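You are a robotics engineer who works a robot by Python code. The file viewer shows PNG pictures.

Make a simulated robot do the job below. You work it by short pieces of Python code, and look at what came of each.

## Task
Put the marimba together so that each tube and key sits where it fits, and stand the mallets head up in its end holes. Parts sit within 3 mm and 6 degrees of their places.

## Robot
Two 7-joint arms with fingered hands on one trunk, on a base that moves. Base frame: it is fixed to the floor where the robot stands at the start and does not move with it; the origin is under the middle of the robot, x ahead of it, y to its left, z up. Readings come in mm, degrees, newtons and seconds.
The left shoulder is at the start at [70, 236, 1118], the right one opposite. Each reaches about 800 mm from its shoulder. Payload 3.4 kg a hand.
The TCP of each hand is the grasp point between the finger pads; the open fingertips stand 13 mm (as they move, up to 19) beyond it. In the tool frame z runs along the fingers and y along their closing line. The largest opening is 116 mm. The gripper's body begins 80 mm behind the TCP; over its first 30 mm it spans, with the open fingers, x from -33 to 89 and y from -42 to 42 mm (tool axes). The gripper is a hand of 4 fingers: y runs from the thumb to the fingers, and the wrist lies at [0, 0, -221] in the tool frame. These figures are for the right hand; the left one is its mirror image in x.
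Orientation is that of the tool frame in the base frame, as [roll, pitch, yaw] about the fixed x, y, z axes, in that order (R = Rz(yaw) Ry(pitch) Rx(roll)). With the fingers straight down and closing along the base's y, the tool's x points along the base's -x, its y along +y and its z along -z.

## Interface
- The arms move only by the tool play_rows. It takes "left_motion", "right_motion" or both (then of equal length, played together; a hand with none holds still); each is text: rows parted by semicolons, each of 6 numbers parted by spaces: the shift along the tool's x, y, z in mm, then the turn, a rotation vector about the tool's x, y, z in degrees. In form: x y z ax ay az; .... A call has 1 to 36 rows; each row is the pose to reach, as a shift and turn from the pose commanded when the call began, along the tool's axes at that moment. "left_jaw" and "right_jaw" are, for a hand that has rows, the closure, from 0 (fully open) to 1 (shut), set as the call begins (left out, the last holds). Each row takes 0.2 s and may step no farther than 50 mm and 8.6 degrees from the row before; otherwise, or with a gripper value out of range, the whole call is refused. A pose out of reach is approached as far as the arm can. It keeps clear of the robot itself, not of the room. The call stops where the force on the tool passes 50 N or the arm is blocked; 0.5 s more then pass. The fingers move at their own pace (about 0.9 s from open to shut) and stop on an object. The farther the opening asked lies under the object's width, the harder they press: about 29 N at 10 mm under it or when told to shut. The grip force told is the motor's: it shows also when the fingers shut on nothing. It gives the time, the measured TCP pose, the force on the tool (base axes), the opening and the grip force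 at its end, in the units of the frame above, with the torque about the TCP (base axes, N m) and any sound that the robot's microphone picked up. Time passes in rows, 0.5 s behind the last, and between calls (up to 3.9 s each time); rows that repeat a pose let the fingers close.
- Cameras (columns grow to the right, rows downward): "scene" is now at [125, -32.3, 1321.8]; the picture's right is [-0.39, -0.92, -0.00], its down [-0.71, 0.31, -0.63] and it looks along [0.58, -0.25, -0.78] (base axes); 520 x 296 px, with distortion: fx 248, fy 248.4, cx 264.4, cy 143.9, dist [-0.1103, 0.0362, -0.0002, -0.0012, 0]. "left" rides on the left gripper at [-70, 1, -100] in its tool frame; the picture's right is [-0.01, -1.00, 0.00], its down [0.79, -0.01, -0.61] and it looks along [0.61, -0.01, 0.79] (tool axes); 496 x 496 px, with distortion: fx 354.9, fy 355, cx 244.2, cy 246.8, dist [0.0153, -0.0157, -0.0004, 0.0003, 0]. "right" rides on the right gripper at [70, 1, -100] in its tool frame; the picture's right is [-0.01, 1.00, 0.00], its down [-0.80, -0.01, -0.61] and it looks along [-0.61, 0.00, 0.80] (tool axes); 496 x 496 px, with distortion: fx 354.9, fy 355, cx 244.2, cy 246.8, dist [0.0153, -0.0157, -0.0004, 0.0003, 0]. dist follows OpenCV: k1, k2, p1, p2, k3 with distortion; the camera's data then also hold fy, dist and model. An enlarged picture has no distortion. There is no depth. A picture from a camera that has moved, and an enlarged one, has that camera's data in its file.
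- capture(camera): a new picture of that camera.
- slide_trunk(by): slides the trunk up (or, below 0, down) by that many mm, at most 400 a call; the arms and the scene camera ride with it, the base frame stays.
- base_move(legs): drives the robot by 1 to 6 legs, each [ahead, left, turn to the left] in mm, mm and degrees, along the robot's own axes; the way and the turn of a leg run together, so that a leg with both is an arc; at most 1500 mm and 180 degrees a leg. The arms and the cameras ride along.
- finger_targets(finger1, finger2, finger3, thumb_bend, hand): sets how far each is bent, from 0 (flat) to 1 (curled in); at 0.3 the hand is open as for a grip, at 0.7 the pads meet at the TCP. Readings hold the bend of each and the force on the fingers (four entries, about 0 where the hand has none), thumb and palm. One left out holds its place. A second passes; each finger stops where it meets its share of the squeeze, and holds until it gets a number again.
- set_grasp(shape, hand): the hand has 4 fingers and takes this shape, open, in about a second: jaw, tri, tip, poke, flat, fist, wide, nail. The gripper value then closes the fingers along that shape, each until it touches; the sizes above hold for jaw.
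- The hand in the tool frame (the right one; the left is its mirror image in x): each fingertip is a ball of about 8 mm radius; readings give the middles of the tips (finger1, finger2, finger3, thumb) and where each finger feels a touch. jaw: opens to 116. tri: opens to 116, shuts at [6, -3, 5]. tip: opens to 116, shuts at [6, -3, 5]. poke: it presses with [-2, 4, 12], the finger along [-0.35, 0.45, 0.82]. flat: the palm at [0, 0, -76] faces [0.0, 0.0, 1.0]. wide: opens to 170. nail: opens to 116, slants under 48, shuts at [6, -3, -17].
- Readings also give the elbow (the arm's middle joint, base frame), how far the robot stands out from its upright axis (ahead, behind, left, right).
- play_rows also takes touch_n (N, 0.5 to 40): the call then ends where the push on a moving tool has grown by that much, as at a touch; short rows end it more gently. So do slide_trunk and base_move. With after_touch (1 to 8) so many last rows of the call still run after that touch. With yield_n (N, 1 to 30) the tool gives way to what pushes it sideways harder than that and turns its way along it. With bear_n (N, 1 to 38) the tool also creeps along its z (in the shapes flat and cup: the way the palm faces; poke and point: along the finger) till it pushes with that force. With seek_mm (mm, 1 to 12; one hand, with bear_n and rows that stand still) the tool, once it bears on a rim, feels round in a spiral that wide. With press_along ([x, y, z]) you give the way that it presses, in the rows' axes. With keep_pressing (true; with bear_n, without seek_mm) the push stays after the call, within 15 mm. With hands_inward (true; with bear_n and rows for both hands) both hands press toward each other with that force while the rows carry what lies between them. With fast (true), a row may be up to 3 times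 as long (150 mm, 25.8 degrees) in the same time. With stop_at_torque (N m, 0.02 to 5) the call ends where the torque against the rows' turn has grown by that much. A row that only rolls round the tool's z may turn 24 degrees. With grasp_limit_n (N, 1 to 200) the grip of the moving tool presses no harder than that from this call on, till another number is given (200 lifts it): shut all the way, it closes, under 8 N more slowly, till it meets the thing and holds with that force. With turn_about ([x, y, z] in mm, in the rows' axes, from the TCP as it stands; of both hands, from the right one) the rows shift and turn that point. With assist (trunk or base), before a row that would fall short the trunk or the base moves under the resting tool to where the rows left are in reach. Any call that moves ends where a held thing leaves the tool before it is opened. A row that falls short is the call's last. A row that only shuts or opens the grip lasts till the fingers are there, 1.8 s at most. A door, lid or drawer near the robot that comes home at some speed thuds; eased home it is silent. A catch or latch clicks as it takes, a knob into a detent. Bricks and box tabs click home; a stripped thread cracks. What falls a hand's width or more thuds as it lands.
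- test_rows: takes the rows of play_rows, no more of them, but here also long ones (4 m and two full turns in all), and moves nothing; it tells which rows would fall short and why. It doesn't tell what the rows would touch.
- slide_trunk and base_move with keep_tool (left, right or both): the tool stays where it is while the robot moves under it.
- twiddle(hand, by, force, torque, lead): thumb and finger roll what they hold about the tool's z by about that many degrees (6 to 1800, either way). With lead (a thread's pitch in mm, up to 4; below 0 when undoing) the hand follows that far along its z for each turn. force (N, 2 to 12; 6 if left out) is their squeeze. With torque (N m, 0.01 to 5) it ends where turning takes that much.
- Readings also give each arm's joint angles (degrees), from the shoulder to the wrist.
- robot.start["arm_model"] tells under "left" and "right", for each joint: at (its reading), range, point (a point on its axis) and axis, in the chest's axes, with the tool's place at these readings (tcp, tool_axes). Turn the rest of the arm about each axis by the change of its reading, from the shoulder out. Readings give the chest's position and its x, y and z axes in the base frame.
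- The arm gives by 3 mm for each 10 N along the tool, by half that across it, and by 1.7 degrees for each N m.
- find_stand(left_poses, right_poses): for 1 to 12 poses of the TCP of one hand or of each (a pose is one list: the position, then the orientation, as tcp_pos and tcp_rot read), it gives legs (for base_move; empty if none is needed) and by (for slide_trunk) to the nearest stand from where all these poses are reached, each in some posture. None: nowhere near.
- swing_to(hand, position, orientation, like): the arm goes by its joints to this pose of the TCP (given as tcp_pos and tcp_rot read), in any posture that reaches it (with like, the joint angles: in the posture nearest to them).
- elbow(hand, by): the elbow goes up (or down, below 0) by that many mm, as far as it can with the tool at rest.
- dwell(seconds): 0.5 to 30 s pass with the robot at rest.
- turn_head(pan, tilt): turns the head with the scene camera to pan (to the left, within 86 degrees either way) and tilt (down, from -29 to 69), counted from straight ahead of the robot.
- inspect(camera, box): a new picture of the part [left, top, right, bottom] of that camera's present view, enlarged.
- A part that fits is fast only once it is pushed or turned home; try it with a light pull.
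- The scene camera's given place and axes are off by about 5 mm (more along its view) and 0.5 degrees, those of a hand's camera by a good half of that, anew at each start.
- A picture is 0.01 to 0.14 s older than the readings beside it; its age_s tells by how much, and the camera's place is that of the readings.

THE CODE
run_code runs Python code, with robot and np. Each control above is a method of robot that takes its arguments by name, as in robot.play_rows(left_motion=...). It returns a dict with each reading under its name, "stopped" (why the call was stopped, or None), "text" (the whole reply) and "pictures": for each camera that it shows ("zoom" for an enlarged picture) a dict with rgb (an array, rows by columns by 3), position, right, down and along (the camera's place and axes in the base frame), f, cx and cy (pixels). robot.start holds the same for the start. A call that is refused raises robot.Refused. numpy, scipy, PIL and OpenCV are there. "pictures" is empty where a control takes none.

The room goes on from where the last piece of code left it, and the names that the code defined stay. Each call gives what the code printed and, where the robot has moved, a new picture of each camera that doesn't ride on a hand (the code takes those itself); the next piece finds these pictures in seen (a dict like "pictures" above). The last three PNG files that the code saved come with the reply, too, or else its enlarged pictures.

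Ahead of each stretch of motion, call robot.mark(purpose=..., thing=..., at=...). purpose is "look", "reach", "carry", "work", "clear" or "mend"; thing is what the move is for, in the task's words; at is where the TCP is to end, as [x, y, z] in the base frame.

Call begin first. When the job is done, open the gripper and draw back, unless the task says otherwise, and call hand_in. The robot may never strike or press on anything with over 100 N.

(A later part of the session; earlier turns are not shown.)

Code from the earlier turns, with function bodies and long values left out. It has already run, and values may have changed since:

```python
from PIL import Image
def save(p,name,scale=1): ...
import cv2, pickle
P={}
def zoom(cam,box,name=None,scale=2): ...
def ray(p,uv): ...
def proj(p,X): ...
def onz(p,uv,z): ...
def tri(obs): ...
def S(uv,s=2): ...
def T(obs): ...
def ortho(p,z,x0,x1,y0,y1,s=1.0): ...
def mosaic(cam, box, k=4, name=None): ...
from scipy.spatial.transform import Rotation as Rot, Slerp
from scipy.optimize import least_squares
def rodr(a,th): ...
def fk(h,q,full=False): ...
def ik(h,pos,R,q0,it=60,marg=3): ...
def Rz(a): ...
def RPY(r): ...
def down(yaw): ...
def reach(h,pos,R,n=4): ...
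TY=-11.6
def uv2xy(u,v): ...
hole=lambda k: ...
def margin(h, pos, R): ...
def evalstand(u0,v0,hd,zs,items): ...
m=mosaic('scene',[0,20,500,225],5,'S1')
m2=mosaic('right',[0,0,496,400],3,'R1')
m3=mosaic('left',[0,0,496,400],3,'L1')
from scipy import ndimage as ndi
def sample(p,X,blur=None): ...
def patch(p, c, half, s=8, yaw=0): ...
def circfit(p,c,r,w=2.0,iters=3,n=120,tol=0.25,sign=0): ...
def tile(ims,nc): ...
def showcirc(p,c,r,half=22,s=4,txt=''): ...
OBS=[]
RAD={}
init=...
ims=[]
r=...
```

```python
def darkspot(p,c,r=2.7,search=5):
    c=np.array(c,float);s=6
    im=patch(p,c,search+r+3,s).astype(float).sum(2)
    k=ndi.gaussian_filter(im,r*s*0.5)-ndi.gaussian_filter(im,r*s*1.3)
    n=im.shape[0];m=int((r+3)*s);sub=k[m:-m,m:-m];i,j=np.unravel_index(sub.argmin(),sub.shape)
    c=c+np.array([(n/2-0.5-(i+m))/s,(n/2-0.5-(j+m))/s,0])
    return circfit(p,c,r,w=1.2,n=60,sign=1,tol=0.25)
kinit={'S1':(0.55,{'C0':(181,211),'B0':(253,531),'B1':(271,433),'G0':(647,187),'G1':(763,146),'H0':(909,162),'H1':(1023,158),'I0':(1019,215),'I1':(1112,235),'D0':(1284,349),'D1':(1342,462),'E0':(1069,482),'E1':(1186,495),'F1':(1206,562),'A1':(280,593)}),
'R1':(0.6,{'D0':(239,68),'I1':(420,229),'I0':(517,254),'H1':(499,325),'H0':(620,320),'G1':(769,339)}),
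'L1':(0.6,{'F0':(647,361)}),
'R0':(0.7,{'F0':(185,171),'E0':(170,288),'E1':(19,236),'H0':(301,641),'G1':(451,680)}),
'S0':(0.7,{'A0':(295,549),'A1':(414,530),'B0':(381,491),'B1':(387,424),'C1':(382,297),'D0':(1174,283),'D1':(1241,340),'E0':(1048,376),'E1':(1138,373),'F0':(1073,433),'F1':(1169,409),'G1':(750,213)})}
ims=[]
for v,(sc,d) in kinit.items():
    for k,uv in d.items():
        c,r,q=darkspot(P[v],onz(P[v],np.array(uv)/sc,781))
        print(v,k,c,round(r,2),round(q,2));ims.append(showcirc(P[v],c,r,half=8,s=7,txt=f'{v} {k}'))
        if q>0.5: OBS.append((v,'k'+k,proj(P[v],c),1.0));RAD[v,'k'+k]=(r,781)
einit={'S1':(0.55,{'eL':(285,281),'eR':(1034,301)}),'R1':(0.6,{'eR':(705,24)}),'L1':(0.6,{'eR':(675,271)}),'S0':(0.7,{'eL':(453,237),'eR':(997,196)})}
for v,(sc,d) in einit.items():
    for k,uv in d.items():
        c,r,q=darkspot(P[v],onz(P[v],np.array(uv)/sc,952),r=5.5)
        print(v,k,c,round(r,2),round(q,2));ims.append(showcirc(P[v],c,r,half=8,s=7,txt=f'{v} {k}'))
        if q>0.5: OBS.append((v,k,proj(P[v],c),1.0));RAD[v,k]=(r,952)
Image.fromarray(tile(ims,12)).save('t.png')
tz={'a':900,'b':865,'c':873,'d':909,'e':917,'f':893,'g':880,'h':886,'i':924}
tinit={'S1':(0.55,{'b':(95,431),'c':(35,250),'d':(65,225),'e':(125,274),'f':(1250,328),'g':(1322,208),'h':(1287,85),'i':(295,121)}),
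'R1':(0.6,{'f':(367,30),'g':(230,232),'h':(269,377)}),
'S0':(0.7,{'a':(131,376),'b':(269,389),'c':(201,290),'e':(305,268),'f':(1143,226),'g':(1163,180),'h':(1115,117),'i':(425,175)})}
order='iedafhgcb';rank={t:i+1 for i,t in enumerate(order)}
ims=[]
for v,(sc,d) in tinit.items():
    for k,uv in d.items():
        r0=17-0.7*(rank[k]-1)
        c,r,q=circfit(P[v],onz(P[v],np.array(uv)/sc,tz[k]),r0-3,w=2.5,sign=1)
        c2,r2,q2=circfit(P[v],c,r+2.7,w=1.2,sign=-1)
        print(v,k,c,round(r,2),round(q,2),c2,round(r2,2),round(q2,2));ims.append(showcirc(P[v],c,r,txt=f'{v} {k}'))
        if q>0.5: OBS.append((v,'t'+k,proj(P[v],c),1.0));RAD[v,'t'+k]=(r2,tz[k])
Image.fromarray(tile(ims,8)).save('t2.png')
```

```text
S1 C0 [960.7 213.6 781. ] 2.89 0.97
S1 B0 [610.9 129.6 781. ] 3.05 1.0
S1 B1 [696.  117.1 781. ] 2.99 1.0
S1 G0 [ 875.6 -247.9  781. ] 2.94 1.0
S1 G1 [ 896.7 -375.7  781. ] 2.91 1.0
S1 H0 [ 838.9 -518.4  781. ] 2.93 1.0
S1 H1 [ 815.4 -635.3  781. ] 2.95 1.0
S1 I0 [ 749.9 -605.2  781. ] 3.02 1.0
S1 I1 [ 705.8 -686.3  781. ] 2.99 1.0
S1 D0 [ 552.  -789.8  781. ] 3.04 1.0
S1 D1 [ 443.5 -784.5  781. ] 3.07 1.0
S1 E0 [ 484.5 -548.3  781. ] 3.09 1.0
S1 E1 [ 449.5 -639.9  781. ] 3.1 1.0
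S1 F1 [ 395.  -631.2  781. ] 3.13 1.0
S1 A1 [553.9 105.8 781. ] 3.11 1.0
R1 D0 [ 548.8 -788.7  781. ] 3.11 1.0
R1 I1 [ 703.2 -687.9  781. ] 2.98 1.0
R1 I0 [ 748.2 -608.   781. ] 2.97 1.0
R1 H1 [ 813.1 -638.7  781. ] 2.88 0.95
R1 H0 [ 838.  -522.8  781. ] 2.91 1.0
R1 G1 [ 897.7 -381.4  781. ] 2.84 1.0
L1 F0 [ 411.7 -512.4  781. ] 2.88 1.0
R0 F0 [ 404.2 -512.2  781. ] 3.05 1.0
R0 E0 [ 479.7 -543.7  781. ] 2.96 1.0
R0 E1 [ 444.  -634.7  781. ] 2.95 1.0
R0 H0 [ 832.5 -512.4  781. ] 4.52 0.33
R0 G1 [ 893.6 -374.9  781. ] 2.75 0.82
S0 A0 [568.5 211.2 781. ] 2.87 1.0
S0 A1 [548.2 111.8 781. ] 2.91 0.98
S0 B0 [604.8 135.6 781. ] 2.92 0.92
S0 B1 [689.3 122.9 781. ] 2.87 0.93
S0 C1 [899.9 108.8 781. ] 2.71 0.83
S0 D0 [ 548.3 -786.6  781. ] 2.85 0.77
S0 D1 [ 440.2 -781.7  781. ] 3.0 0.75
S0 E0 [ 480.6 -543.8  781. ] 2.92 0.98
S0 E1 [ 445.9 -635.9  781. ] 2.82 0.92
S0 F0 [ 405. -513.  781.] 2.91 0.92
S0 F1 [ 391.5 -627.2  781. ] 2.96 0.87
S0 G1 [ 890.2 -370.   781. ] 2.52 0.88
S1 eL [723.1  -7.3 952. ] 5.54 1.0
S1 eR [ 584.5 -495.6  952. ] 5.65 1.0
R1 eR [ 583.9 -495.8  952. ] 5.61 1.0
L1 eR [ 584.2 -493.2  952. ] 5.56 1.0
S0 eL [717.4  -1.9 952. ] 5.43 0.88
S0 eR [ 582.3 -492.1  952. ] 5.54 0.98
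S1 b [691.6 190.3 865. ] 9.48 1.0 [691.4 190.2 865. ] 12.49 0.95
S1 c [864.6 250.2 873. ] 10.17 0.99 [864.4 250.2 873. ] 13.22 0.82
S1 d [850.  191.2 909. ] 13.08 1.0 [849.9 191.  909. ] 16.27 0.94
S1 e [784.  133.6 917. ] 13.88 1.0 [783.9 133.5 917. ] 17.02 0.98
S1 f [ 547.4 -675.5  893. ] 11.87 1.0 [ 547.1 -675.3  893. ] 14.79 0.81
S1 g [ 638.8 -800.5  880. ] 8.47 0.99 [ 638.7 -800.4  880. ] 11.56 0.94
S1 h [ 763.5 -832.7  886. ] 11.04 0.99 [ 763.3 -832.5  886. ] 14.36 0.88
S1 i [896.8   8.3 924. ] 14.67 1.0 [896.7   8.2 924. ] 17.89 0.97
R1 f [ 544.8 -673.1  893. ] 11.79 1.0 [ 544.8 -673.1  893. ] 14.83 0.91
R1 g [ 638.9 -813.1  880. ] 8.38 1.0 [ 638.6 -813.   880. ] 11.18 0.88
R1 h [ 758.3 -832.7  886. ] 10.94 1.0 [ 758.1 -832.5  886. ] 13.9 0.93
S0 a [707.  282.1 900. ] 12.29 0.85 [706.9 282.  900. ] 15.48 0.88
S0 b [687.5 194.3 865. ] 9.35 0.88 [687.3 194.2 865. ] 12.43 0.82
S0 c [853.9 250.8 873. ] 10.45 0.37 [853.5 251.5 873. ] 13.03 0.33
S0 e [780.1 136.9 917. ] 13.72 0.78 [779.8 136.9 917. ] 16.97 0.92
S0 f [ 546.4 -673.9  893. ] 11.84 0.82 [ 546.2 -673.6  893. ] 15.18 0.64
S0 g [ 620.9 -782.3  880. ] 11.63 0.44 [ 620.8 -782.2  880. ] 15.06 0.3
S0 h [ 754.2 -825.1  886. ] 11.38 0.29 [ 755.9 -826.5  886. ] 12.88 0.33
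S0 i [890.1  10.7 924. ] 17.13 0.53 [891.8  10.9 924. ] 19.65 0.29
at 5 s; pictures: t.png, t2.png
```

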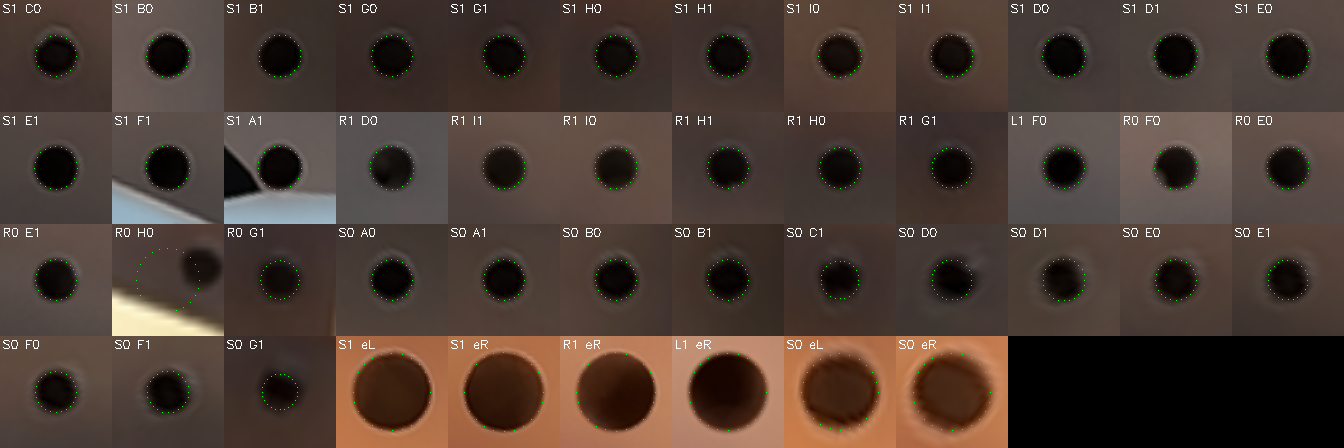

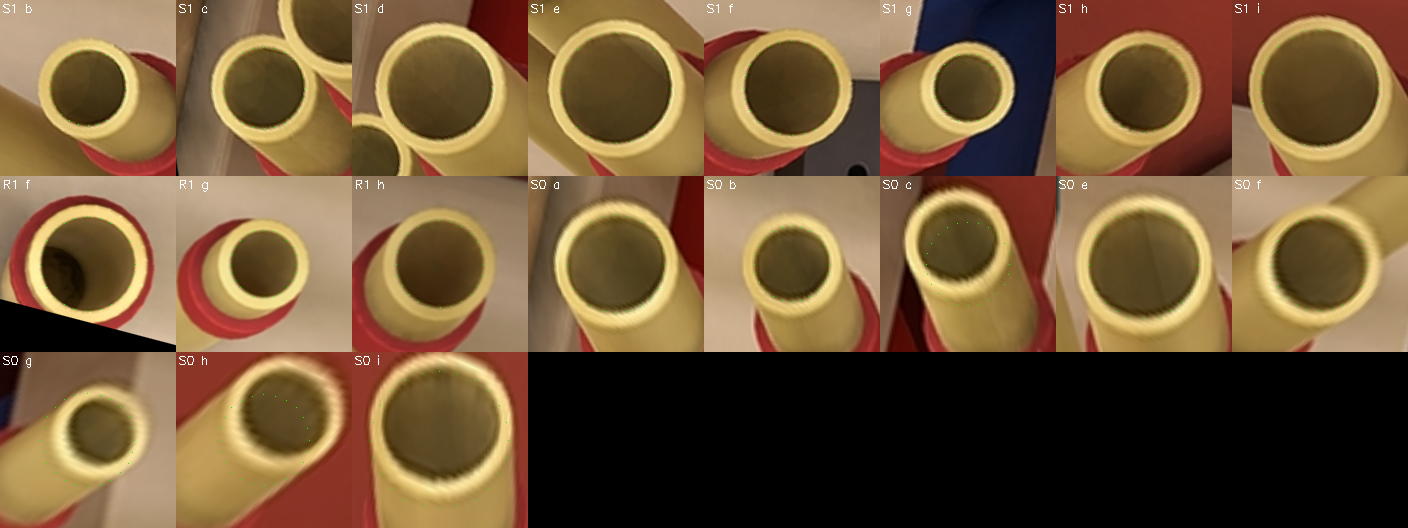

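```python
order='iedafhcbg';rank={t:i+1 for i,t in enumerate(order)};tz['g']=858
OBS=[o for o in OBS if not(o[0]=='S0' and o[1]=='ti')]
for k,c0 in {'c':(858.8,252.3,873),'h':(760.3,-831,886),'i':(892,10.5,924),'g':(626,-787,880)}.items():
    r0=14.67-0.74*(rank[k]-1)
    c,r,q=circfit(P['S0'],c0,r0,w=1.8,sign=1,tol=0.35);print(k,c,r,q)
    if q>0.5: OBS.append(('S0','t'+k,proj(P['S0'],c),1.0));RAD['S0','t'+k]=(r+3,c0[2])
c,r,q=darkspot(P['R0'],(834,-517,781));print(c,r,q);OBS.append(('R0','kH0',proj(P['R0'],c),1.0))
CAM={c:np.zeros(6) for c in ('scene','left','right')}
VIEW={}
STAND={0:np.zeros(3),1:np.zeros(3)}   # error of the odometry at each stand; stand 1 is the reference
def corr(p,cam=None,view=None,stand=None):
    # picture with the corrected place and axes
    cam=CAM[p['cam']] if cam is None else cam
    Rm=np.stack([p['right'],p['down'],p['along']],1)
    U,_,Vt=np.linalg.svd(Rm);Rm=U@Vt
    pos=p['position']+Rm@cam[:3];Rn=Rm@Rot.from_rotvec(np.radians(cam[3:])).as_matrix()
    if view is not None:
        pos=pos+view[:3];Rn=Rot.from_rotvec(np.radians(view[3:])).as_matrix()@Rn
    if stand is not None:
        c0=np.array([650,-250,0]);pos=Rz(stand[2])@(pos-c0)+c0+[stand[0],stand[1],0];Rn=Rz(stand[2])@Rn
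    q=dict(p);q.update(position=pos,right=Rn[:,0],down=Rn[:,1],along=Rn[:,2]);return q
def C(v): return corr(P[v],None,VIEW.get(v),STAND[P[v]['stand']])
PT={}
FR=np.array([655,-250,922,-16.3,49.6,952,781,253.5]) # frame x,y, board z, yaw, pitch, end top z, key top z, end hole offset
def fpt(FR,a,b,z):  # a across (away from robot), b along (to the left)
    return np.r_[FR[:2],0]+Rz(FR[3])@np.array([a,b,z])
def BA(sv=(0.5,0.06),verbose=True):
    global FR
    views=sorted({o[0] for o in OBS});names=sorted({o[1] for o in OBS if o[1][0] not in 'he'})
    for n in names:
        if n not in PT:
            ob=[(P[o[0]],o[2]) for o in OBS if o[1]==n]
            PT[n]=onz(*ob[0],781) if n[0]=='k' else (tri(ob)[0] if len(ob)>1 else onz(*ob[0],tz[n[1]]))
    stands=[s for s in STAND if s!=1]
    x0=np.r_[np.concatenate([CAM[c] for c in CAM]),FR,np.concatenate([STAND[s] for s in stands]),np.concatenate([VIEW.get(v,np.zeros(6)) for v in views]),np.concatenate([PT[n] for n in names])]
    byv={v:[o for o in OBS if o[0]==v] for v in views}
    def unpack(x):
        cams={c:x[6*i:6*i+6] for i,c in enumerate(CAM)};fr=x[18:26];i=26
        st={1:np.zeros(3)}
        for s in stands: st[s]=x[i:i+3];i+=3
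        vw={}
        for v in views: vw[v]=x[i:i+6];i+=6
        pt={n:x[i+3*j:i+3*j+3] for j,n in enumerate(names)}
        return cams,fr,st,vw,pt
    def res(x,split=False):
        cams,fr,st,vw,pt=unpack(x);out=[];d={}
        Rf=Rz(fr[3]);o_=np.r_[fr[:2],0]
        def X(n):
            if n[0]=='h': return o_+Rf@[0,(5-int(n[1]))*fr[4],fr[2]]
            if n[0]=='e': return o_+Rf@[0,fr[7]*(1 if n=='eL' else -1),fr[5]]
            return pt[n]
        for v in views:
            q=corr(P[v],cams[P[v]['cam']],vw[v],st[P[v]['stand']])
            e=(np.atleast_2d(proj(q,[X(o[1]) for o in byv[v]]))-np.array([o[2] for o in byv[v]]))/q['f']*1000/np.array([o[3] for o in byv[v]])[:,None]/0.4
            d[v]=e*0.4;out.append(e.ravel());out.append(vw[v]/np.repeat(sv,3))
        for c in cams: out.append(cams[c]/(np.array([4,4,6,.4,.4,.4])*(1 if c=='scene' else .55)))
        for s in stands: out.append(st[s]/[3,3,.3])
        out.append([(pt[n][2]-fr[6])/0.1 for n in names if n[0]=='k'])
        out.append([(pt[n][2]-tz[n[1]])/10 for n in names if n[0]=='t'])
        return d if split else np.concatenate(out)
    s=least_squares(res,x0,loss='soft_l1',f_scale=2,x_scale='jac',max_nfev=30)
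    cams,FR,st,vw,pt=unpack(s.x);CAM.update(cams);STAND.update(st);VIEW.update(vw);PT.update(pt)
    if verbose:
        with np.printoptions(precision=2):
            sd=np.sqrt(np.diag(np.linalg.inv(s.jac.T@s.jac)))
            print('cams',CAM,'\nsd',sd[:18]);print('frame',FR,sd[18:26]);print('stand',STAND)
            for v,e in res(s.x,True).items(): print(v,'rms mrad',np.sqrt((e**2).mean()).round(2),'max',abs(e).max().round(2),vw[v])
BA()
for n in sorted(PT): print(n,PT[n])
for k in 'ABCDEFGHI': print(k,np.linalg.norm(PT['k'+k+'0']-PT['k'+k+'1']).round(1))
```

```text
c [859.4 253.4 873. ] 10.021813366233024 0.975
h [ 761.  -830.4  886. ] 10.980979417000416 0.975
i [894.4  10.4 924. ] 14.611938351141713 0.9666666666666667
g [ 623.  -785.5  880. ] 8.425529225308983 0.9833333333333333
[ 830.3 -512.1  781. ] 2.317074123310698 0.48333333333333334
cams {'scene': array([ 1.25, -0.64,  0.28,  0.09, -0.23,  0.58]), 'left': array([-0.4 ,  0.18, -3.41,  0.03,  0.14,  0.02]), 'right': array([-1.2 , -1.51,  0.64, -0.23,  0.15,  0.04])} 
sd [1.62 1.58 1.92 0.07 0.09 0.12 1.57 1.52 2.13 0.11 0.11 0.12 1.59 1.63 1.67 0.09 0.1  0.11]
frame [ 657.11 -250.82  923.38  -16.55   49.48  951.24  776.87  255.3 ] [1.62 1.69 2.12 0.13 0.25 2.03 2.64 1.27]
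stand {0: array([ 2.94, -3.09, -0.04]), 1: array([0., 0., 0.])}
L1 rms mrad 0.1 max 0.27 [ 0.04  0.01  0.06 -0.01 -0.    0.  ]
R0 rms mrad 1.1 max 4.67 [ 0.16 -0.15 -0.86 -0.02 -0.03 -0.03]
R1 rms mrad 0.14 max 0.44 [-0.18  0.14  0.74  0.03  0.    0.03]
S0 rms mrad 0.13 max 0.48 [-0.08  0.07  0.1   0.01 -0.01  0.01]
S1 rms mrad 0.08 max 0.35 [ 0.07 -0.07 -0.13 -0.    0.   -0.02]
kA0 [583.3 213.  776.9]
kA1 [561.2 111.9 776.9]
kB0 [619.3 135.8 776.9]
kB1 [705.4 122.5 776.9]
kC0 [975.9 219.5 776.9]
kC1 [920.7 107.1 776.9]
kD0 [ 550.5 -789.3  776.9]
kD1 [ 441.8 -783.   776.9]
kE0 [ 485.  -547.6  776.9]
kE1 [ 449.1 -638.9  776.9]
kF0 [ 409.2 -515.9  776.9]
kF1 [ 394.5 -629.5  776.9]
kG0 [ 882.9 -248.8  776.9]
kG1 [ 902.6 -378.1  776.9]
kH0 [ 841.9 -520.7  776.8]
kH1 [ 816.9 -638.   776.9]
kI0 [ 751.3 -607.2  776.9]
kI1 [ 705.9 -687.7  776.9]
ta [722.6 282.6 900. ]
tb [699.2 192.6 866.2]
tc [873.6 251.4 875.2]
td [860.3 194.  909. ]
te [790.4 133.4 919.6]
tf [ 545.6 -672.9  893. ]
tg [ 645.7 -821.7  857.3]
th [ 760.5 -833.1  884. ]
ti [899.8   5.1 928.6]
A 103.4
B 87.1
C 125.2
D 108.8
E 98.0
F 114.5
G 130.7
H 119.9
I 92.5
at 5 s; pictures: none, as the robot has not moved
```

```python
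OBS=[o for o in OBS if not(o[0]=='R0' and o[1]=='kH0')]
BA()
KEY=dict(zip(range(1,10),'GCHFDAEIB'))
SP=lambda k:np.linalg.norm(PT['k'+KEY[k]+'0']-PT['k'+KEY[k]+'1'])
def crop(p,X,half=60,s=3):
    uv=proj(p,X);M=np.array([[s,0,half*s-s*uv[0]],[0,s,half*s-s*uv[1]]])
    return cv2.warpAffine(p['rgb'],M,(2*half*s,2*half*s),flags=cv2.INTER_CUBIC),M
def drawpts(im,M,p,X,col=(0,255,0),r=1):
    for uv in np.atleast_2d(proj(p,X)):
        q=M@np.r_[uv,1];cv2.circle(im,(int(round(q[0]*16)),int(round(q[1]*16))),r*16,col,-1,cv2.LINE_AA,4)
ims=[]
for v in ('S1','L1','R0','S0'):
    for k,sg in ((3,1),(3,-1),(6,1),(6,-1),(9,1),(9,-1)):
        X=fpt(FR,sg*SP(k)/2,(5-k)*FR[4],961);im,M=crop(C(v),X,40,3)
        drawpts(im,M,C(v),[X+[0,0,dz] for dz in (-8,8)]);ims.append(im)
Image.fromarray(tile(ims,6)).save('t.png')
ims=[]
for v,k in (('S1','E'),('S1','B'),('R1','I'),('S1','G')):
    a,b=PT['k'+k+'0'],PT['k'+k+'1'];yaw=np.degrees(np.arctan2(*(b-a)[1::-1]))
    im=patch(C(v),(a+b)/2,115,5,yaw+90)[425:725].copy()
    for x in range(-110,111,10): cv2.line(im,(575+5*x,145),(575+5*x,155),(0,255,0))
    for y in range(-25,26,5): cv2.line(im,(570,150+5*y),(580,150+5*y),(0,255,0))
    ims.append(im)
Image.fromarray(tile(ims,1)).save('t2.png')
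```

```text
cams {'scene': array([ 1.09, -0.24, -0.16,  0.08, -0.21,  0.58]), 'left': array([-0.43,  0.24, -3.29, -0.01,  0.14,  0.01]), 'right': array([-1.89, -1.01,  0.32, -0.12,  0.22,  0.06])} 
sd [1.63 1.55 1.91 0.07 0.09 0.12 1.58 1.52 2.09 0.11 0.11 0.12 1.63 1.58 1.66 0.09 0.1  0.11]
frame [ 656.63 -250.63  923.28  -16.54   49.5   951.11  776.87  255.42] [1.6  1.7  2.12 0.13 0.25 2.03 2.65 1.26]
stand {0: array([ 3.01, -3.01, -0.03]), 1: array([0., 0., 0.])}
L1 rms mrad 0.1 max 0.28 [ 0.04  0.01  0.06 -0.01  0.    0.01]
R0 rms mrad 0.07 max 0.2 [ 0.22 -0.21 -0.66  0.    0.   -0.02]
R1 rms mrad 0.07 max 0.18 [-0.22  0.18  0.6   0.01 -0.01  0.02]
S0 rms mrad 0.12 max 0.51 [-0.14  0.13  0.16  0.   -0.01  0.01]
S1 rms mrad 0.06 max 0.18 [ 0.1  -0.11 -0.21  0.    0.   -0.01]
at 5 s; pictures: t.png, t2.png
```

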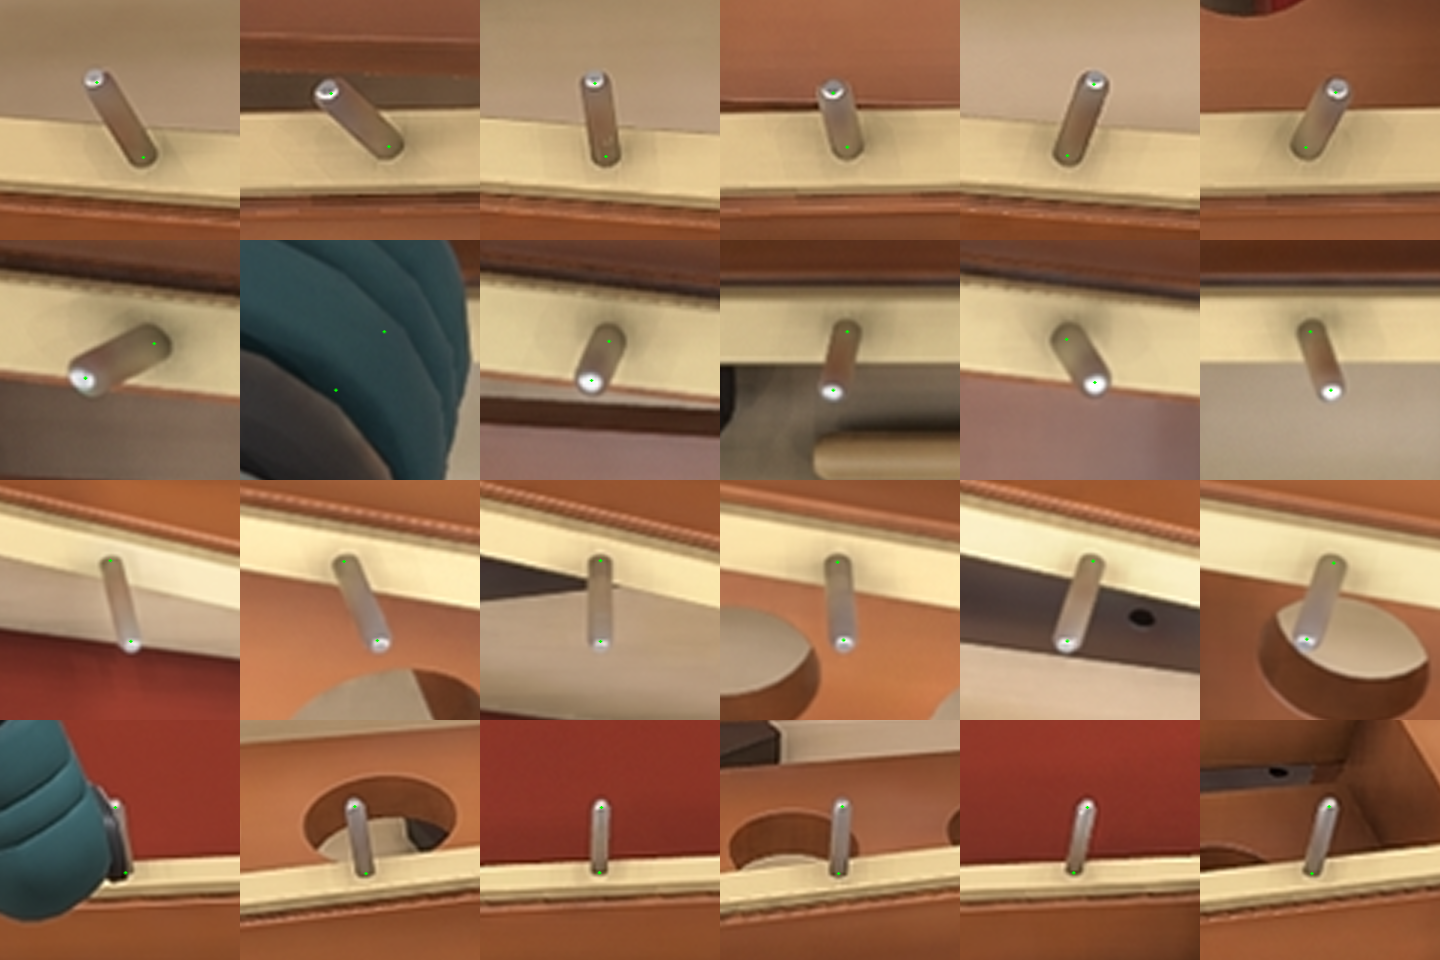

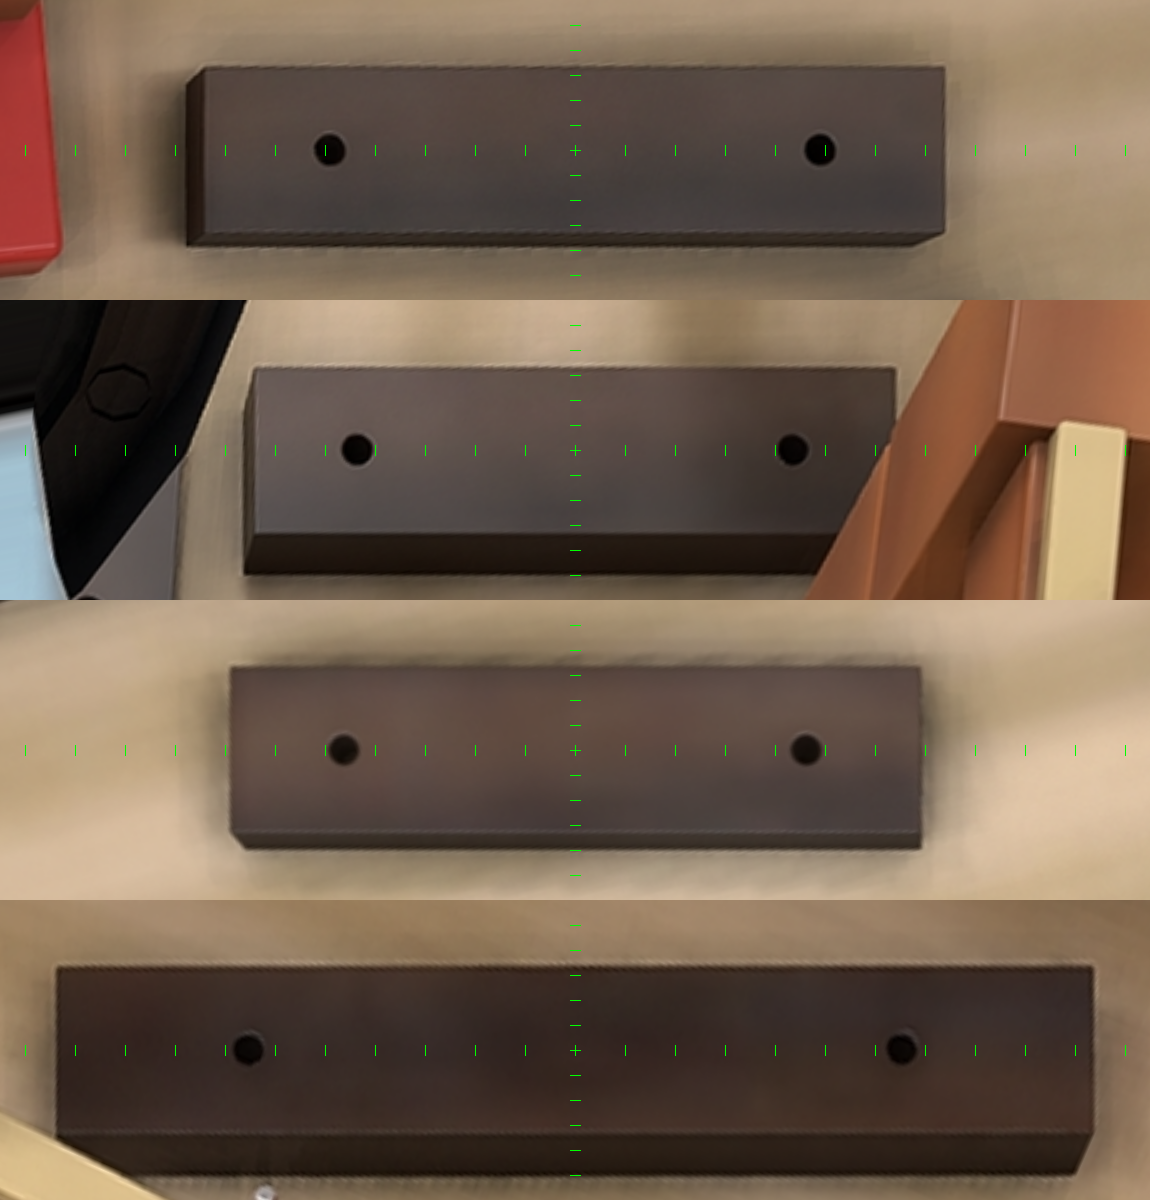

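```python
def ring(c,r,n=40): 
    t=np.linspace(0,2*np.pi,n,endpoint=False);return np.array(c,float)+np.stack([r*np.cos(t),r*np.sin(t),0*t],1)
RT=lambda k:17.65-0.735*(k-1)
ims=[]
for v,t in (('S0','f'),('S0','e'),('S1','f'),('S1','b'),('S1','h'),('S1','i'),('R1','g'),('R1','h')):
    c=PT['t'+t];r=RT(rank[t]);p=C(v)
    im,M=crop(p,(c+[c[0],c[1],766])/2 if v!='R1' else c,130 if v=='S1' else 130,2)
    im=im.copy()
    drawpts(im,M,p,ring(c,r));drawpts(im,M,p,ring(c-[0,0,13],r+3.5),(255,255,0));drawpts(im,M,p,ring(c-[0,0,21],r+3.5),(0,255,255));drawpts(im,M,p,ring([c[0],c[1],766],r))
    ims.append(im)
Image.fromarray(tile(ims[:6],3)).save('t.png')
for uv in [(140,133),(700,111),(1262,91)]:
    X=onz(C('S1'),np.array(uv)/0.55,766);print('back edge',X,(Rz(-TY)@X)[:2])
# red/white border on the wall, seen from two stands
def plane(p,a,b):
    o,d1=ray(p,a);o,d2=ray(p,b);n=np.cross(d1,d2);return o,n/np.linalg.norm(n)
o1,n1=plane(C('S0'),np.array((2,127))/.7,np.array((900,30))/.7);o2,n2=plane(C('R1'),np.array((178,530))/.6,np.array((728,514))/.6)
nu=Rz(TY)@[0,1,0];X=np.linalg.solve(np.array([n1,n2,nu]),[n1@o1,n2@o2,-300]);print('wall',X,(Rz(-TY)@X))
```

```text
back edge [1105.5  280.8  766. ] [1026.4  497.3]
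back edge [ 976.2 -322.6  766. ] [1021.1 -119.7]
back edge [ 842.1 -934.8  766. ] [1012.8 -746.3]
wall [ 925.5 -496.2  973.1] [1006.4 -300.   973.1]
at 5 s; pictures: t.png
```

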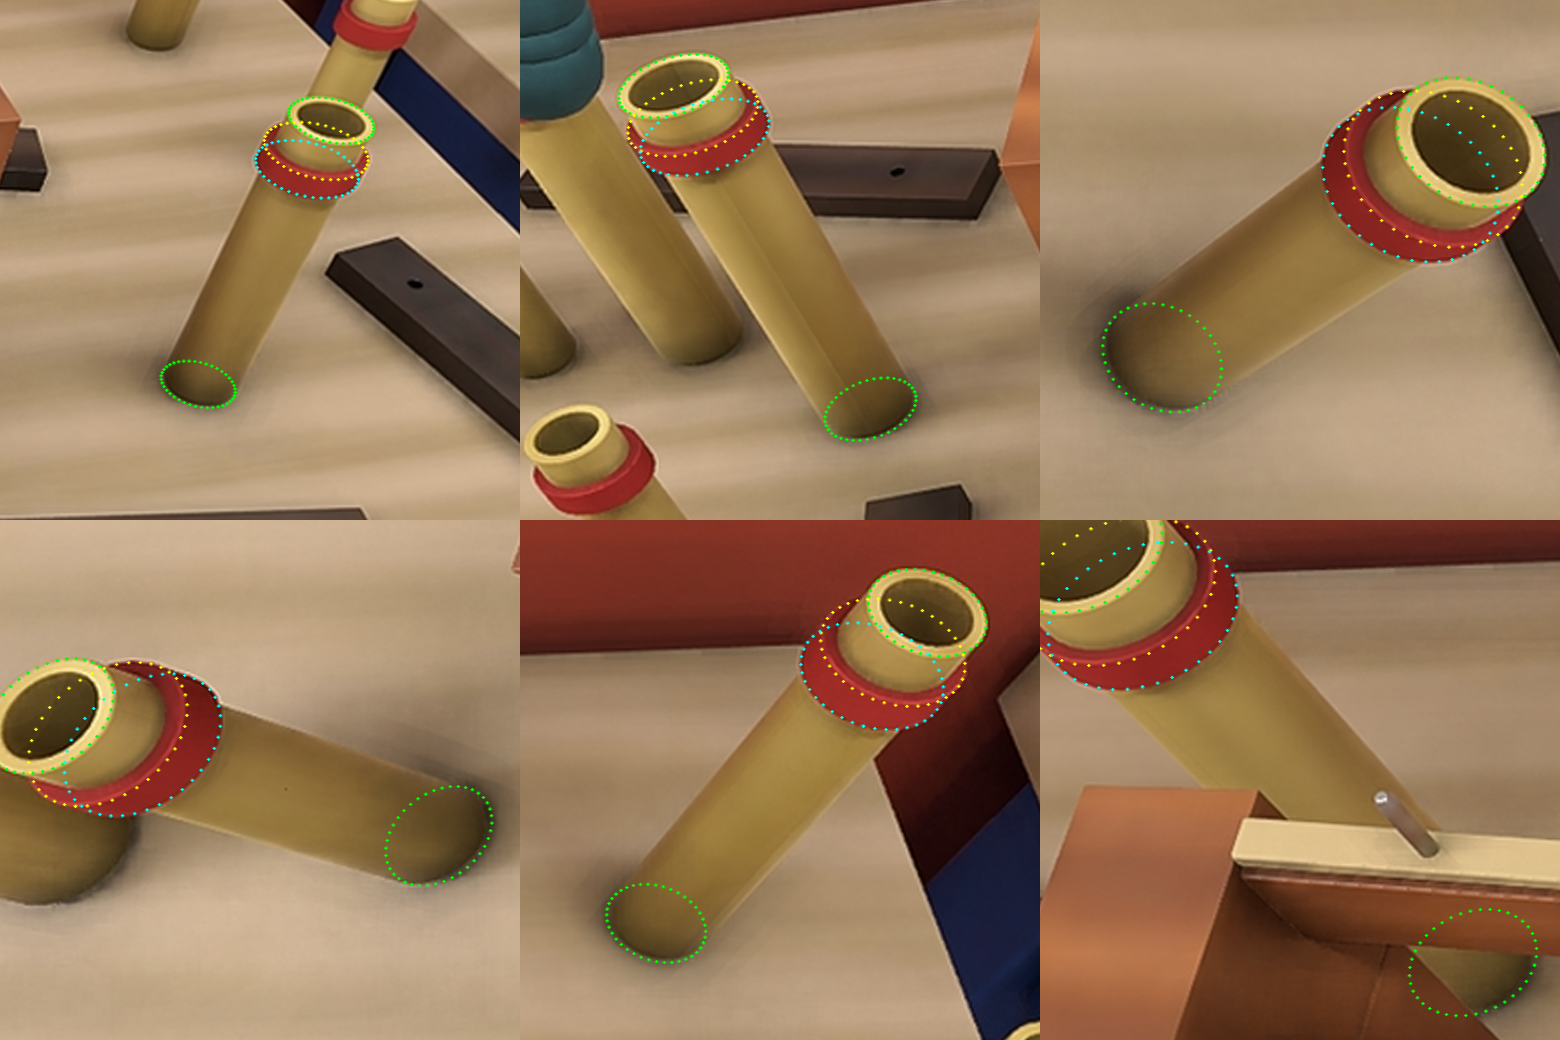

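```python
robot.mark(purpose='reach',thing='tube',at=[790,133,910])
r=robot.set_grasp(shape='tri',hand='left');last=r
def rd(r,h):
    for k in ('tcp_pos','tcp_rot','force','moment','grip_width','gripper_force','shape','bend','finger forces','fingertips','joint angles','elbow'):
        if h+'_'+k in r: print(' ',k,r[h+'_'+k])
    print(' t',r['t'],'stopped',r['stopped'])
rd(r,'left')
p=robot.capture(camera='left')['pictures']['left'];save(p,'l.png',1.5)
```

```text
tcp_pos [703.2, -372.6, 1233.7]
  tcp_rot [179.9, -0.2, 165.9]
  force [-0.7, -0.6, -0.5]
  moment [0.01, 0.01, 0.02]
  grip_width 115.6
  gripper_force 0.1
  shape tri
  bend [0.3, 0.3, 0.3, 0.3]
  finger forces [0.1, 0.0, 0.0, 0.0, 0.0, 0.0]
  fingertips [[-18.8, 66.1, 5.0], [19.1, 66.5, 4.7], [19.5, -65.5, 4.7], [-18.9, -65.6, 5.3]]
  joint angles [118.7, 5.7, -74.3, 70.1, -67.1, 115.4, -16.4]
  elbow [664.5, -100.3, 1314.5]
 t 6.3 stopped None
at 6 s; pictures: scene, l.png
```

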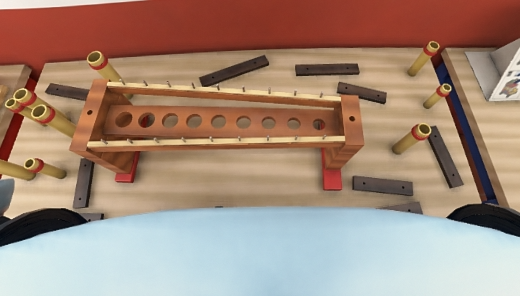

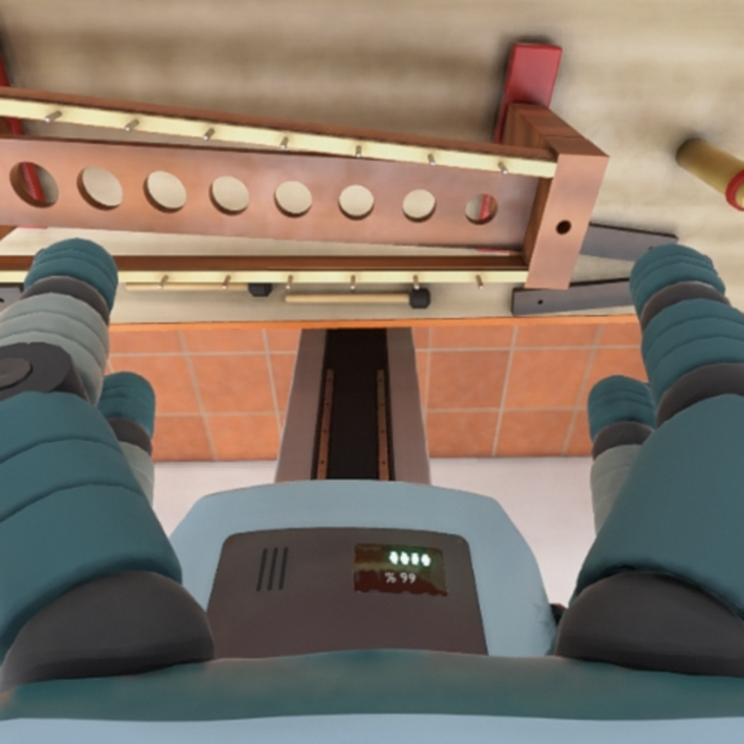

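```python
def pose(h,r=None):
    r=r or last
    return np.array(r[h+'_tcp_pos'],float),RPY(r[h+'_tcp_rot'])
def curve(p0,R0,wps,blend=60):
    # dense path through the waypoints, corners rounded
    ps=[np.array(p0,float)]+[np.array(w[0],float) for w in wps];Rs=[R0]
    for w in wps: Rs.append(Rs[-1] if w[1] is None else w[1])
    n=len(ps)-1;sl=Slerp(np.arange(n+1),Rot.from_matrix(np.array(Rs)))
    L=[max(1e-6,np.linalg.norm(ps[i+1]-ps[i])) for i in range(n)]
    lin=lambda s: ps[min(int(s),n-1)]+(s-min(int(s),n-1))*(ps[min(int(s),n-1)+1]-ps[min(int(s),n-1)])
    ss=np.linspace(0,n,200*n+1);pp=np.array([lin(s) for s in ss])
    for i in range(1,n):
        bl=wps[i-1][2] if len(wps[i-1])>2 else blend
        b=min(bl,L[i-1]/2,L[i]/2)
        if b<=0: continue
        s0,s1=i-b/L[i-1],i+b/L[i];m=(ss>s0)&(ss<s1);t=((ss[m]-s0)/(s1-s0))[:,None]
        pp[m]=(1-t)**2*lin(s0)+2*t*(1-t)*ps[i]+t**2*lin(s1)
    return pp,sl(ss)
def steps(p0,R0,wps,v=45,w=7.8,n=None,blend=60,ease=(True,True)):
    pp,RR=curve(p0,R0,wps,blend)
    d=np.maximum(np.linalg.norm(np.diff(pp,axis=0),axis=1)/v,np.degrees((RR[:-1].inv()*RR[1:]).magnitude())/w)
    cs=np.r_[0,np.cumsum(d+1e-9)]
    def prof(n):
        a=np.ones(n)
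        if ease[0]: a[:2]=np.minimum(a[:2],[0.45,0.8][:n])
        if ease[1]: a[::-1][:2]=np.minimum(a[::-1][:2],[0.3,0.7][:n])
        return a
    if n is None:
        n=1
        while prof(n).sum()<cs[-1]: n+=1
    a=np.cumsum(prof(n));a=a/a[-1]*cs[-1]
    ii=np.interp(a,cs,np.arange(len(cs)));out=[]
    for x in ii:
        i=min(int(x),len(cs)-2);f=x-i
        out.append((pp[i]*(1-f)+pp[i+1]*f,(RR[i]*Rot.from_rotvec((RR[i].inv()*RR[i+1]).as_rotvec()*f)).as_matrix()))
    return out
def rowtxt(p0,R0,st):
    return '; '.join(' '.join(f'{x:.2f}' for x in np.r_[R0.T@(p-p0),np.degrees(Rot.from_matrix(R0.T@R).as_rotvec())]) for p,R in st)
def plan(moves,**kw):
    st={h:steps(*pose(h),w,**kw) for h,w in moves.items()}
    n=max(len(s) for s in st.values())
    return {h:(s if len(s)==n else steps(*pose(h),moves[h],n=n,**kw)) for h,s in st.items()}
def test(moves,**kw):
    st=plan(moves,**kw)
    return robot.test_rows(**{h+'_motion':rowtxt(*pose(h),s) for h,s in st.items()})['text'],len(list(st.values())[0])
LOG=[]
def play(st,jaw={},hold=0,**opt):
    global last
    a={h+'_motion':rowtxt(*pose(h),s+[s[-1]]*hold) for h,s in st.items()}
    a.update({h+'_jaw':float(j) for h,j in jaw.items()})
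    r=robot.play_rows(**a,**opt);last=r;LOG.append({k:v for k,v in r.items() if k!='pictures'})
    for h,s in st.items():
        p,R=pose(h)
        print(f"{h} t={r['t']} n={len(s)} pos",p,'rot',r[h+'_tcp_rot'],'err',p-s[-1][0],'%.1fdeg'%np.degrees(Rot.from_matrix(R@s[-1][1].T).magnitude()),'F',r[h+'_force'],'w',r[h+'_grip_width'],'gf',r[h+'_gripper_force'],'stop',r['stopped'])
    extra=[l for l in r['text'].split('\n') if not l.startswith(('t:','left_','right_','trunk','robot x','stands','chest','head'))]
    if extra: print('  >>',extra)
    return r
def go(moves,jaw={},v=45,w=7.8,blend=60,ease=(True,True),hold=0,**opt):
    return play(plan(moves,v=v,w=w,blend=blend,ease=ease),jaw,hold,**opt)
c=PT['te'];Re=down(FR[3]+180)
mv={'left':[((778,120,1080),Re),((c[0],c[1],970),Re)]}
print(test(mv))
```

```text
('every row is in reach\nleft fingertips at the last pose, as now bent (base frame): [[827.0, 194.0, 964.0], [790.0, 204.0, 964.0], [753.0, 78.0, 964.0], [789.0, 67.0, 964.0]]', 16)
at 6 s; pictures: scene
```

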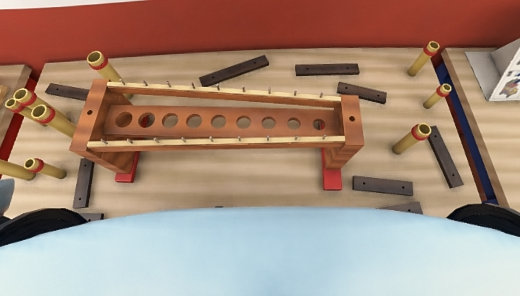

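```python
r=go(mv,jaw={'left':0.6});rd(r,'left')
print(r['pictures'].keys())
m=mosaic('left',[0,0,496,400],2,'L2');P['L2']['stand']=1;save(m,'l.png')
z=zoom('scene',[0,0,160,120],'t')
```

```text
left t=10.4 n=16 pos [791.  134.9 968.3] rot [180.0, 0.2, 163.9] err [ 1.1  1.3 -1.7] 0.5deg F [0.5, -0.2, 0.3] w 46.3 gf 0.0 stop None
  >> ["left joints allow a turn about the tool's z of: [80.0, -250.0]"]
  tcp_pos [791.0, 134.9, 968.3]
  tcp_rot [180.0, 0.2, 163.9]
  force [0.5, -0.2, 0.3]
  moment [-0.02, -0.01, 0.02]
  grip_width 46.3
  gripper_force 0.0
  shape tri
  bend [0.54, 0.54, 0.54, 0.54]
  finger forces [0.0, 0.0, 0.0, 0.0, 0.0, 0.0]
  fingertips [[-17.8, 31.1, 5.6], [19.2, 30.6, 5.3], [18.8, -30.4, 5.3], [-19.5, -32.1, 5.1]]
  joint angles [101.6, 96.9, -97.6, 105.0, -90.4, 93.8, -84.1]
  elbow [495.3, 222.6, 1168.5]
 t 10.4 stopped None
dict_keys([])
at 10 s; pictures: scene, l.png, t.png
```

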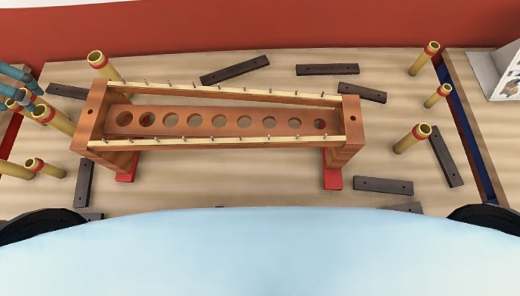

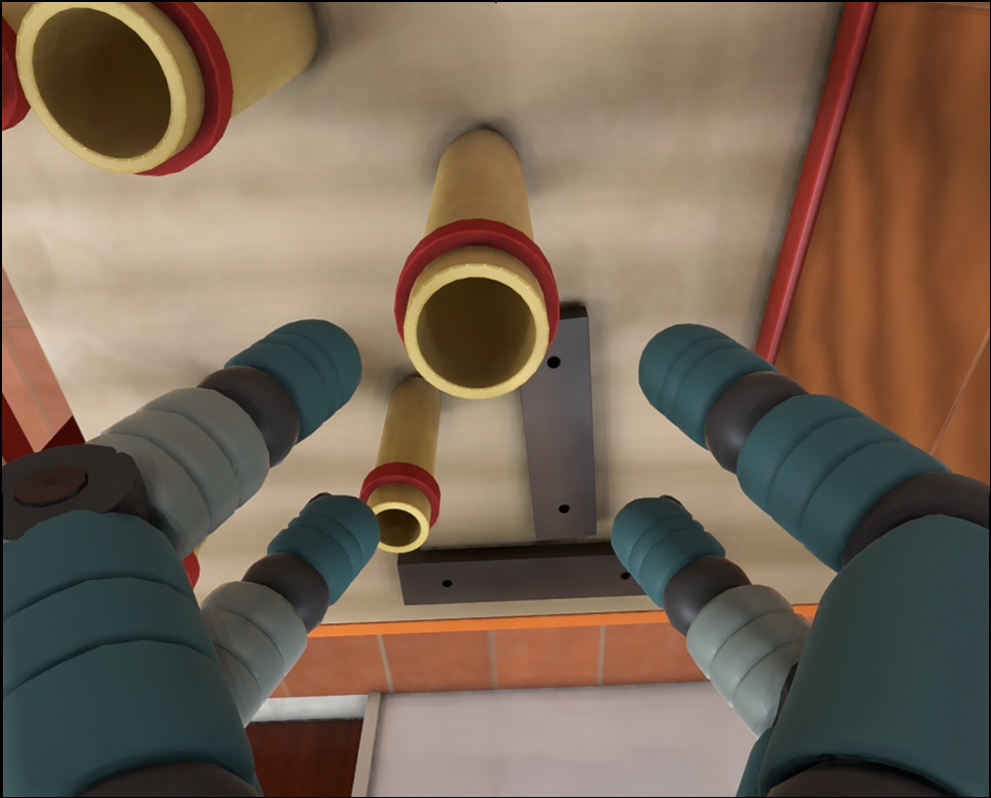

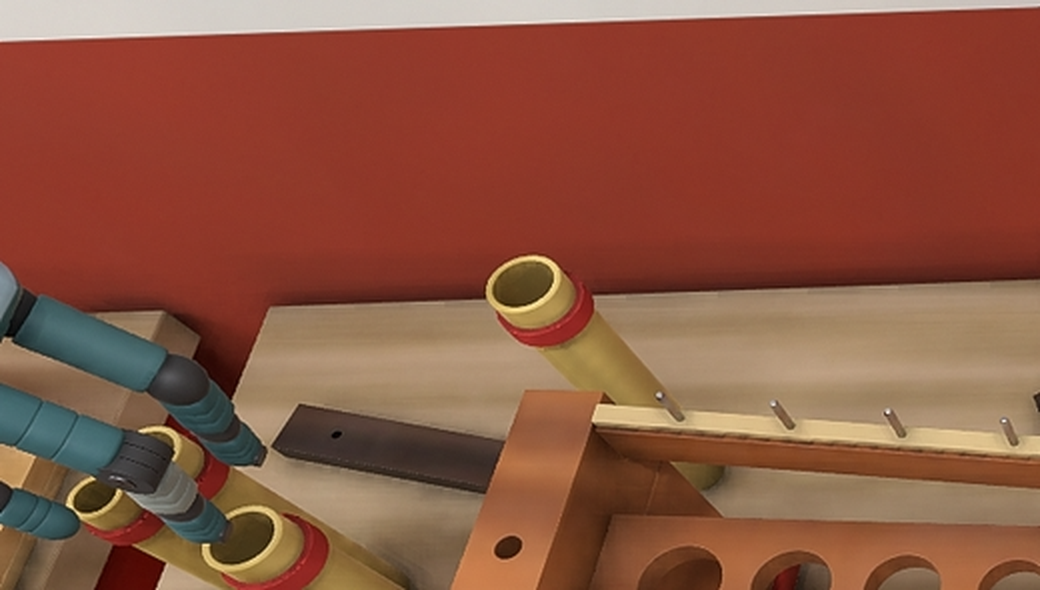

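```python
def totool(p,h,r=None):
    pos,R=pose(h,r);q=dict(p)
    q.update(position=R.T@(p['position']-pos),right=R.T@p['right'],down=R.T@p['down'],along=R.T@p['along']);return q
def addobs(v,names,show=False):
    p=C(v);ims=[]
    for n in names:
        if n[0]=='h': k=int(n[1]);X=fpt(FR,0,(5-k)*FR[4],FR[2]);f=lambda:circfit(p,X,RT(k)+0.8,w=2.0)
        elif n[0]=='e': X=fpt(FR,0,FR[7]*(1 if n=='eL' else -1),FR[5]);f=lambda:darkspot(p,X,5.5,3)
        elif n[0]=='t': X=PT[n];f=lambda:circfit(p,X,RT(rank[n[1]])-3,w=2.2,sign=1)
        else: X=PT[n];f=lambda:darkspot(p,X,3,4)
        c,r,q=f();ok=q>0.7
        print(v,n,'d',c-X,'r %.2f q %.2f'%(r,q),'' if ok else 'skip')
        if ok:
            OBS[:]=[o for o in OBS if (o[0],o[1])!=(v,n)];OBS.append((v,n,proj(p,c),1.0));RAD[v,n]=(r,X[2])
addobs('L2',['te','td','tb','kB0','kB1','kA0','kA1'])
BA()
for n in ('te','td','tb'):print(n,PT[n])
for nm,pp in (('nominal',P['L2']),('corrected',corr(P['L2']))):
  q=totool(pp,'left');print(nm,q['position'])
  def onx(uv,x): o,d=ray(q,uv);return o+d*(x-o[0])/d[0]
  for uv,x in [((312,367),-18),((250,415),-18),((75,515),-18),((688,372),-19),((758,420),-19),((930,560),-19),((345,528),19),((285,590),19),((648,532),19),((707,595),19)]: print(uv,onx(uv,x))
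im=P['L2']['rgb'].copy();q=totool(corr(P['L2']),'left')
for t in last['left_fingertips']:
    uv=proj(q,t);d=np.linalg.norm(np.array(t)-q['position']);cv2.circle(im,tuple(int(x) for x in uv),int(8/((np.array(t)-q['position'])@q['along'])*q['f']),(0,255,0),1)
Image.fromarray(im).save('t.png')
```

```text
L2 te d [ 0.5 -0.   0. ] r 15.56 q 0.34 skip
L2 td d [0.8 2.3 0. ] r 13.17 q 1.00 
L2 tb d [2.3 4.1 0. ] r 11.58 q 0.43 skip
L2 kB0 d [4.8 4.6 0. ] r 2.84 q 1.00 
L2 kB1 d [3.9 4.7 0. ] r 3.00 q 1.00 
L2 kA0 d [5.3 3.9 0. ] r 2.82 q 1.00 
L2 kA1 d [5.4 4.8 0. ] r 2.86 q 0.93 
cams {'scene': array([ 0.06, -0.11, -1.98,  0.07, -0.17,  0.67]), 'left': array([-0.74, -0.35, -5.87,  0.  ,  0.1 ,  0.09]), 'right': array([-3.39, -0.16, -0.46, -0.13,  0.17,  0.14])} 
sd [1.63 1.51 1.65 0.07 0.07 0.09 1.57 1.45 1.73 0.08 0.09 0.09 1.58 1.52 1.62 0.08 0.08 0.08]
frame [ 658.35 -249.37  920.99  -16.65   49.95  949.09  773.17  257.71] [1.39 1.5  1.72 0.09 0.08 1.71 1.79 0.4 ]
stand {0: array([ 1.2 , -0.38, -0.03]), 1: array([0., 0., 0.])}
L1 rms mrad 0.1 max 0.29 [ 0.25  0.09 -0.09 -0.   -0.02 -0.01]
L2 rms mrad 0.03 max 0.05 [-0.16 -0.07  0.16 -0.01  0.02  0.01]
R0 rms mrad 0.07 max 0.18 [ 0.25 -0.09 -0.8   0.02  0.01 -0.02]
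R1 rms mrad 0.07 max 0.2 [-0.26  0.02  0.81 -0.   -0.02  0.02]
S0 rms mrad 0.13 max 0.49 [-0.21  0.08  0.21 -0.01  0.    0.  ]
S1 rms mrad 0.07 max 0.17 [ 0.15 -0.03 -0.26  0.01 -0.   -0.01]
te [793.6 138.1 917.2]
td [862.4 197.3 908.2]
tb [701.6 198.1 863.3]
nominal [ -70.     1.3 -100.5]
(312, 367) [-18.   28.5  -0.1]
(250, 415) [-18.   34.3 -14.6]
(75, 515) [-18.   48.6 -36.9]
(688, 372) [-19.  -29.6  -3.1]
(758, 420) [-19.  -36.1 -17. ]
(930, 560) [-19.  -45.9 -45.1]
(345, 528) [19.  28.4  4.6]
(285, 590) [ 19.   36.2 -12.2]
(648, 532) [ 19.  -30.2   3.8]
(707, 595) [ 19.  -37.4 -13. ]
corrected [ -73.9    2.  -104.9]
(312, 367) [-18.   31.    2.9]
(250, 415) [-18.   37.3 -12.6]
(75, 515) [-18.   52.7 -36.6]
(688, 372) [-19.  -31.4  -0.3]
(758, 420) [-19.  -38.4 -15.2]
(930, 560) [-19.  -48.8 -45.5]
(345, 528) [19.  30.1  4.8]
(285, 590) [ 19.   38.3 -12.7]
(648, 532) [ 19.  -31.    3.8]
(707, 595) [ 19.  -38.6 -13.8]
at 10 s; pictures: t.png
```

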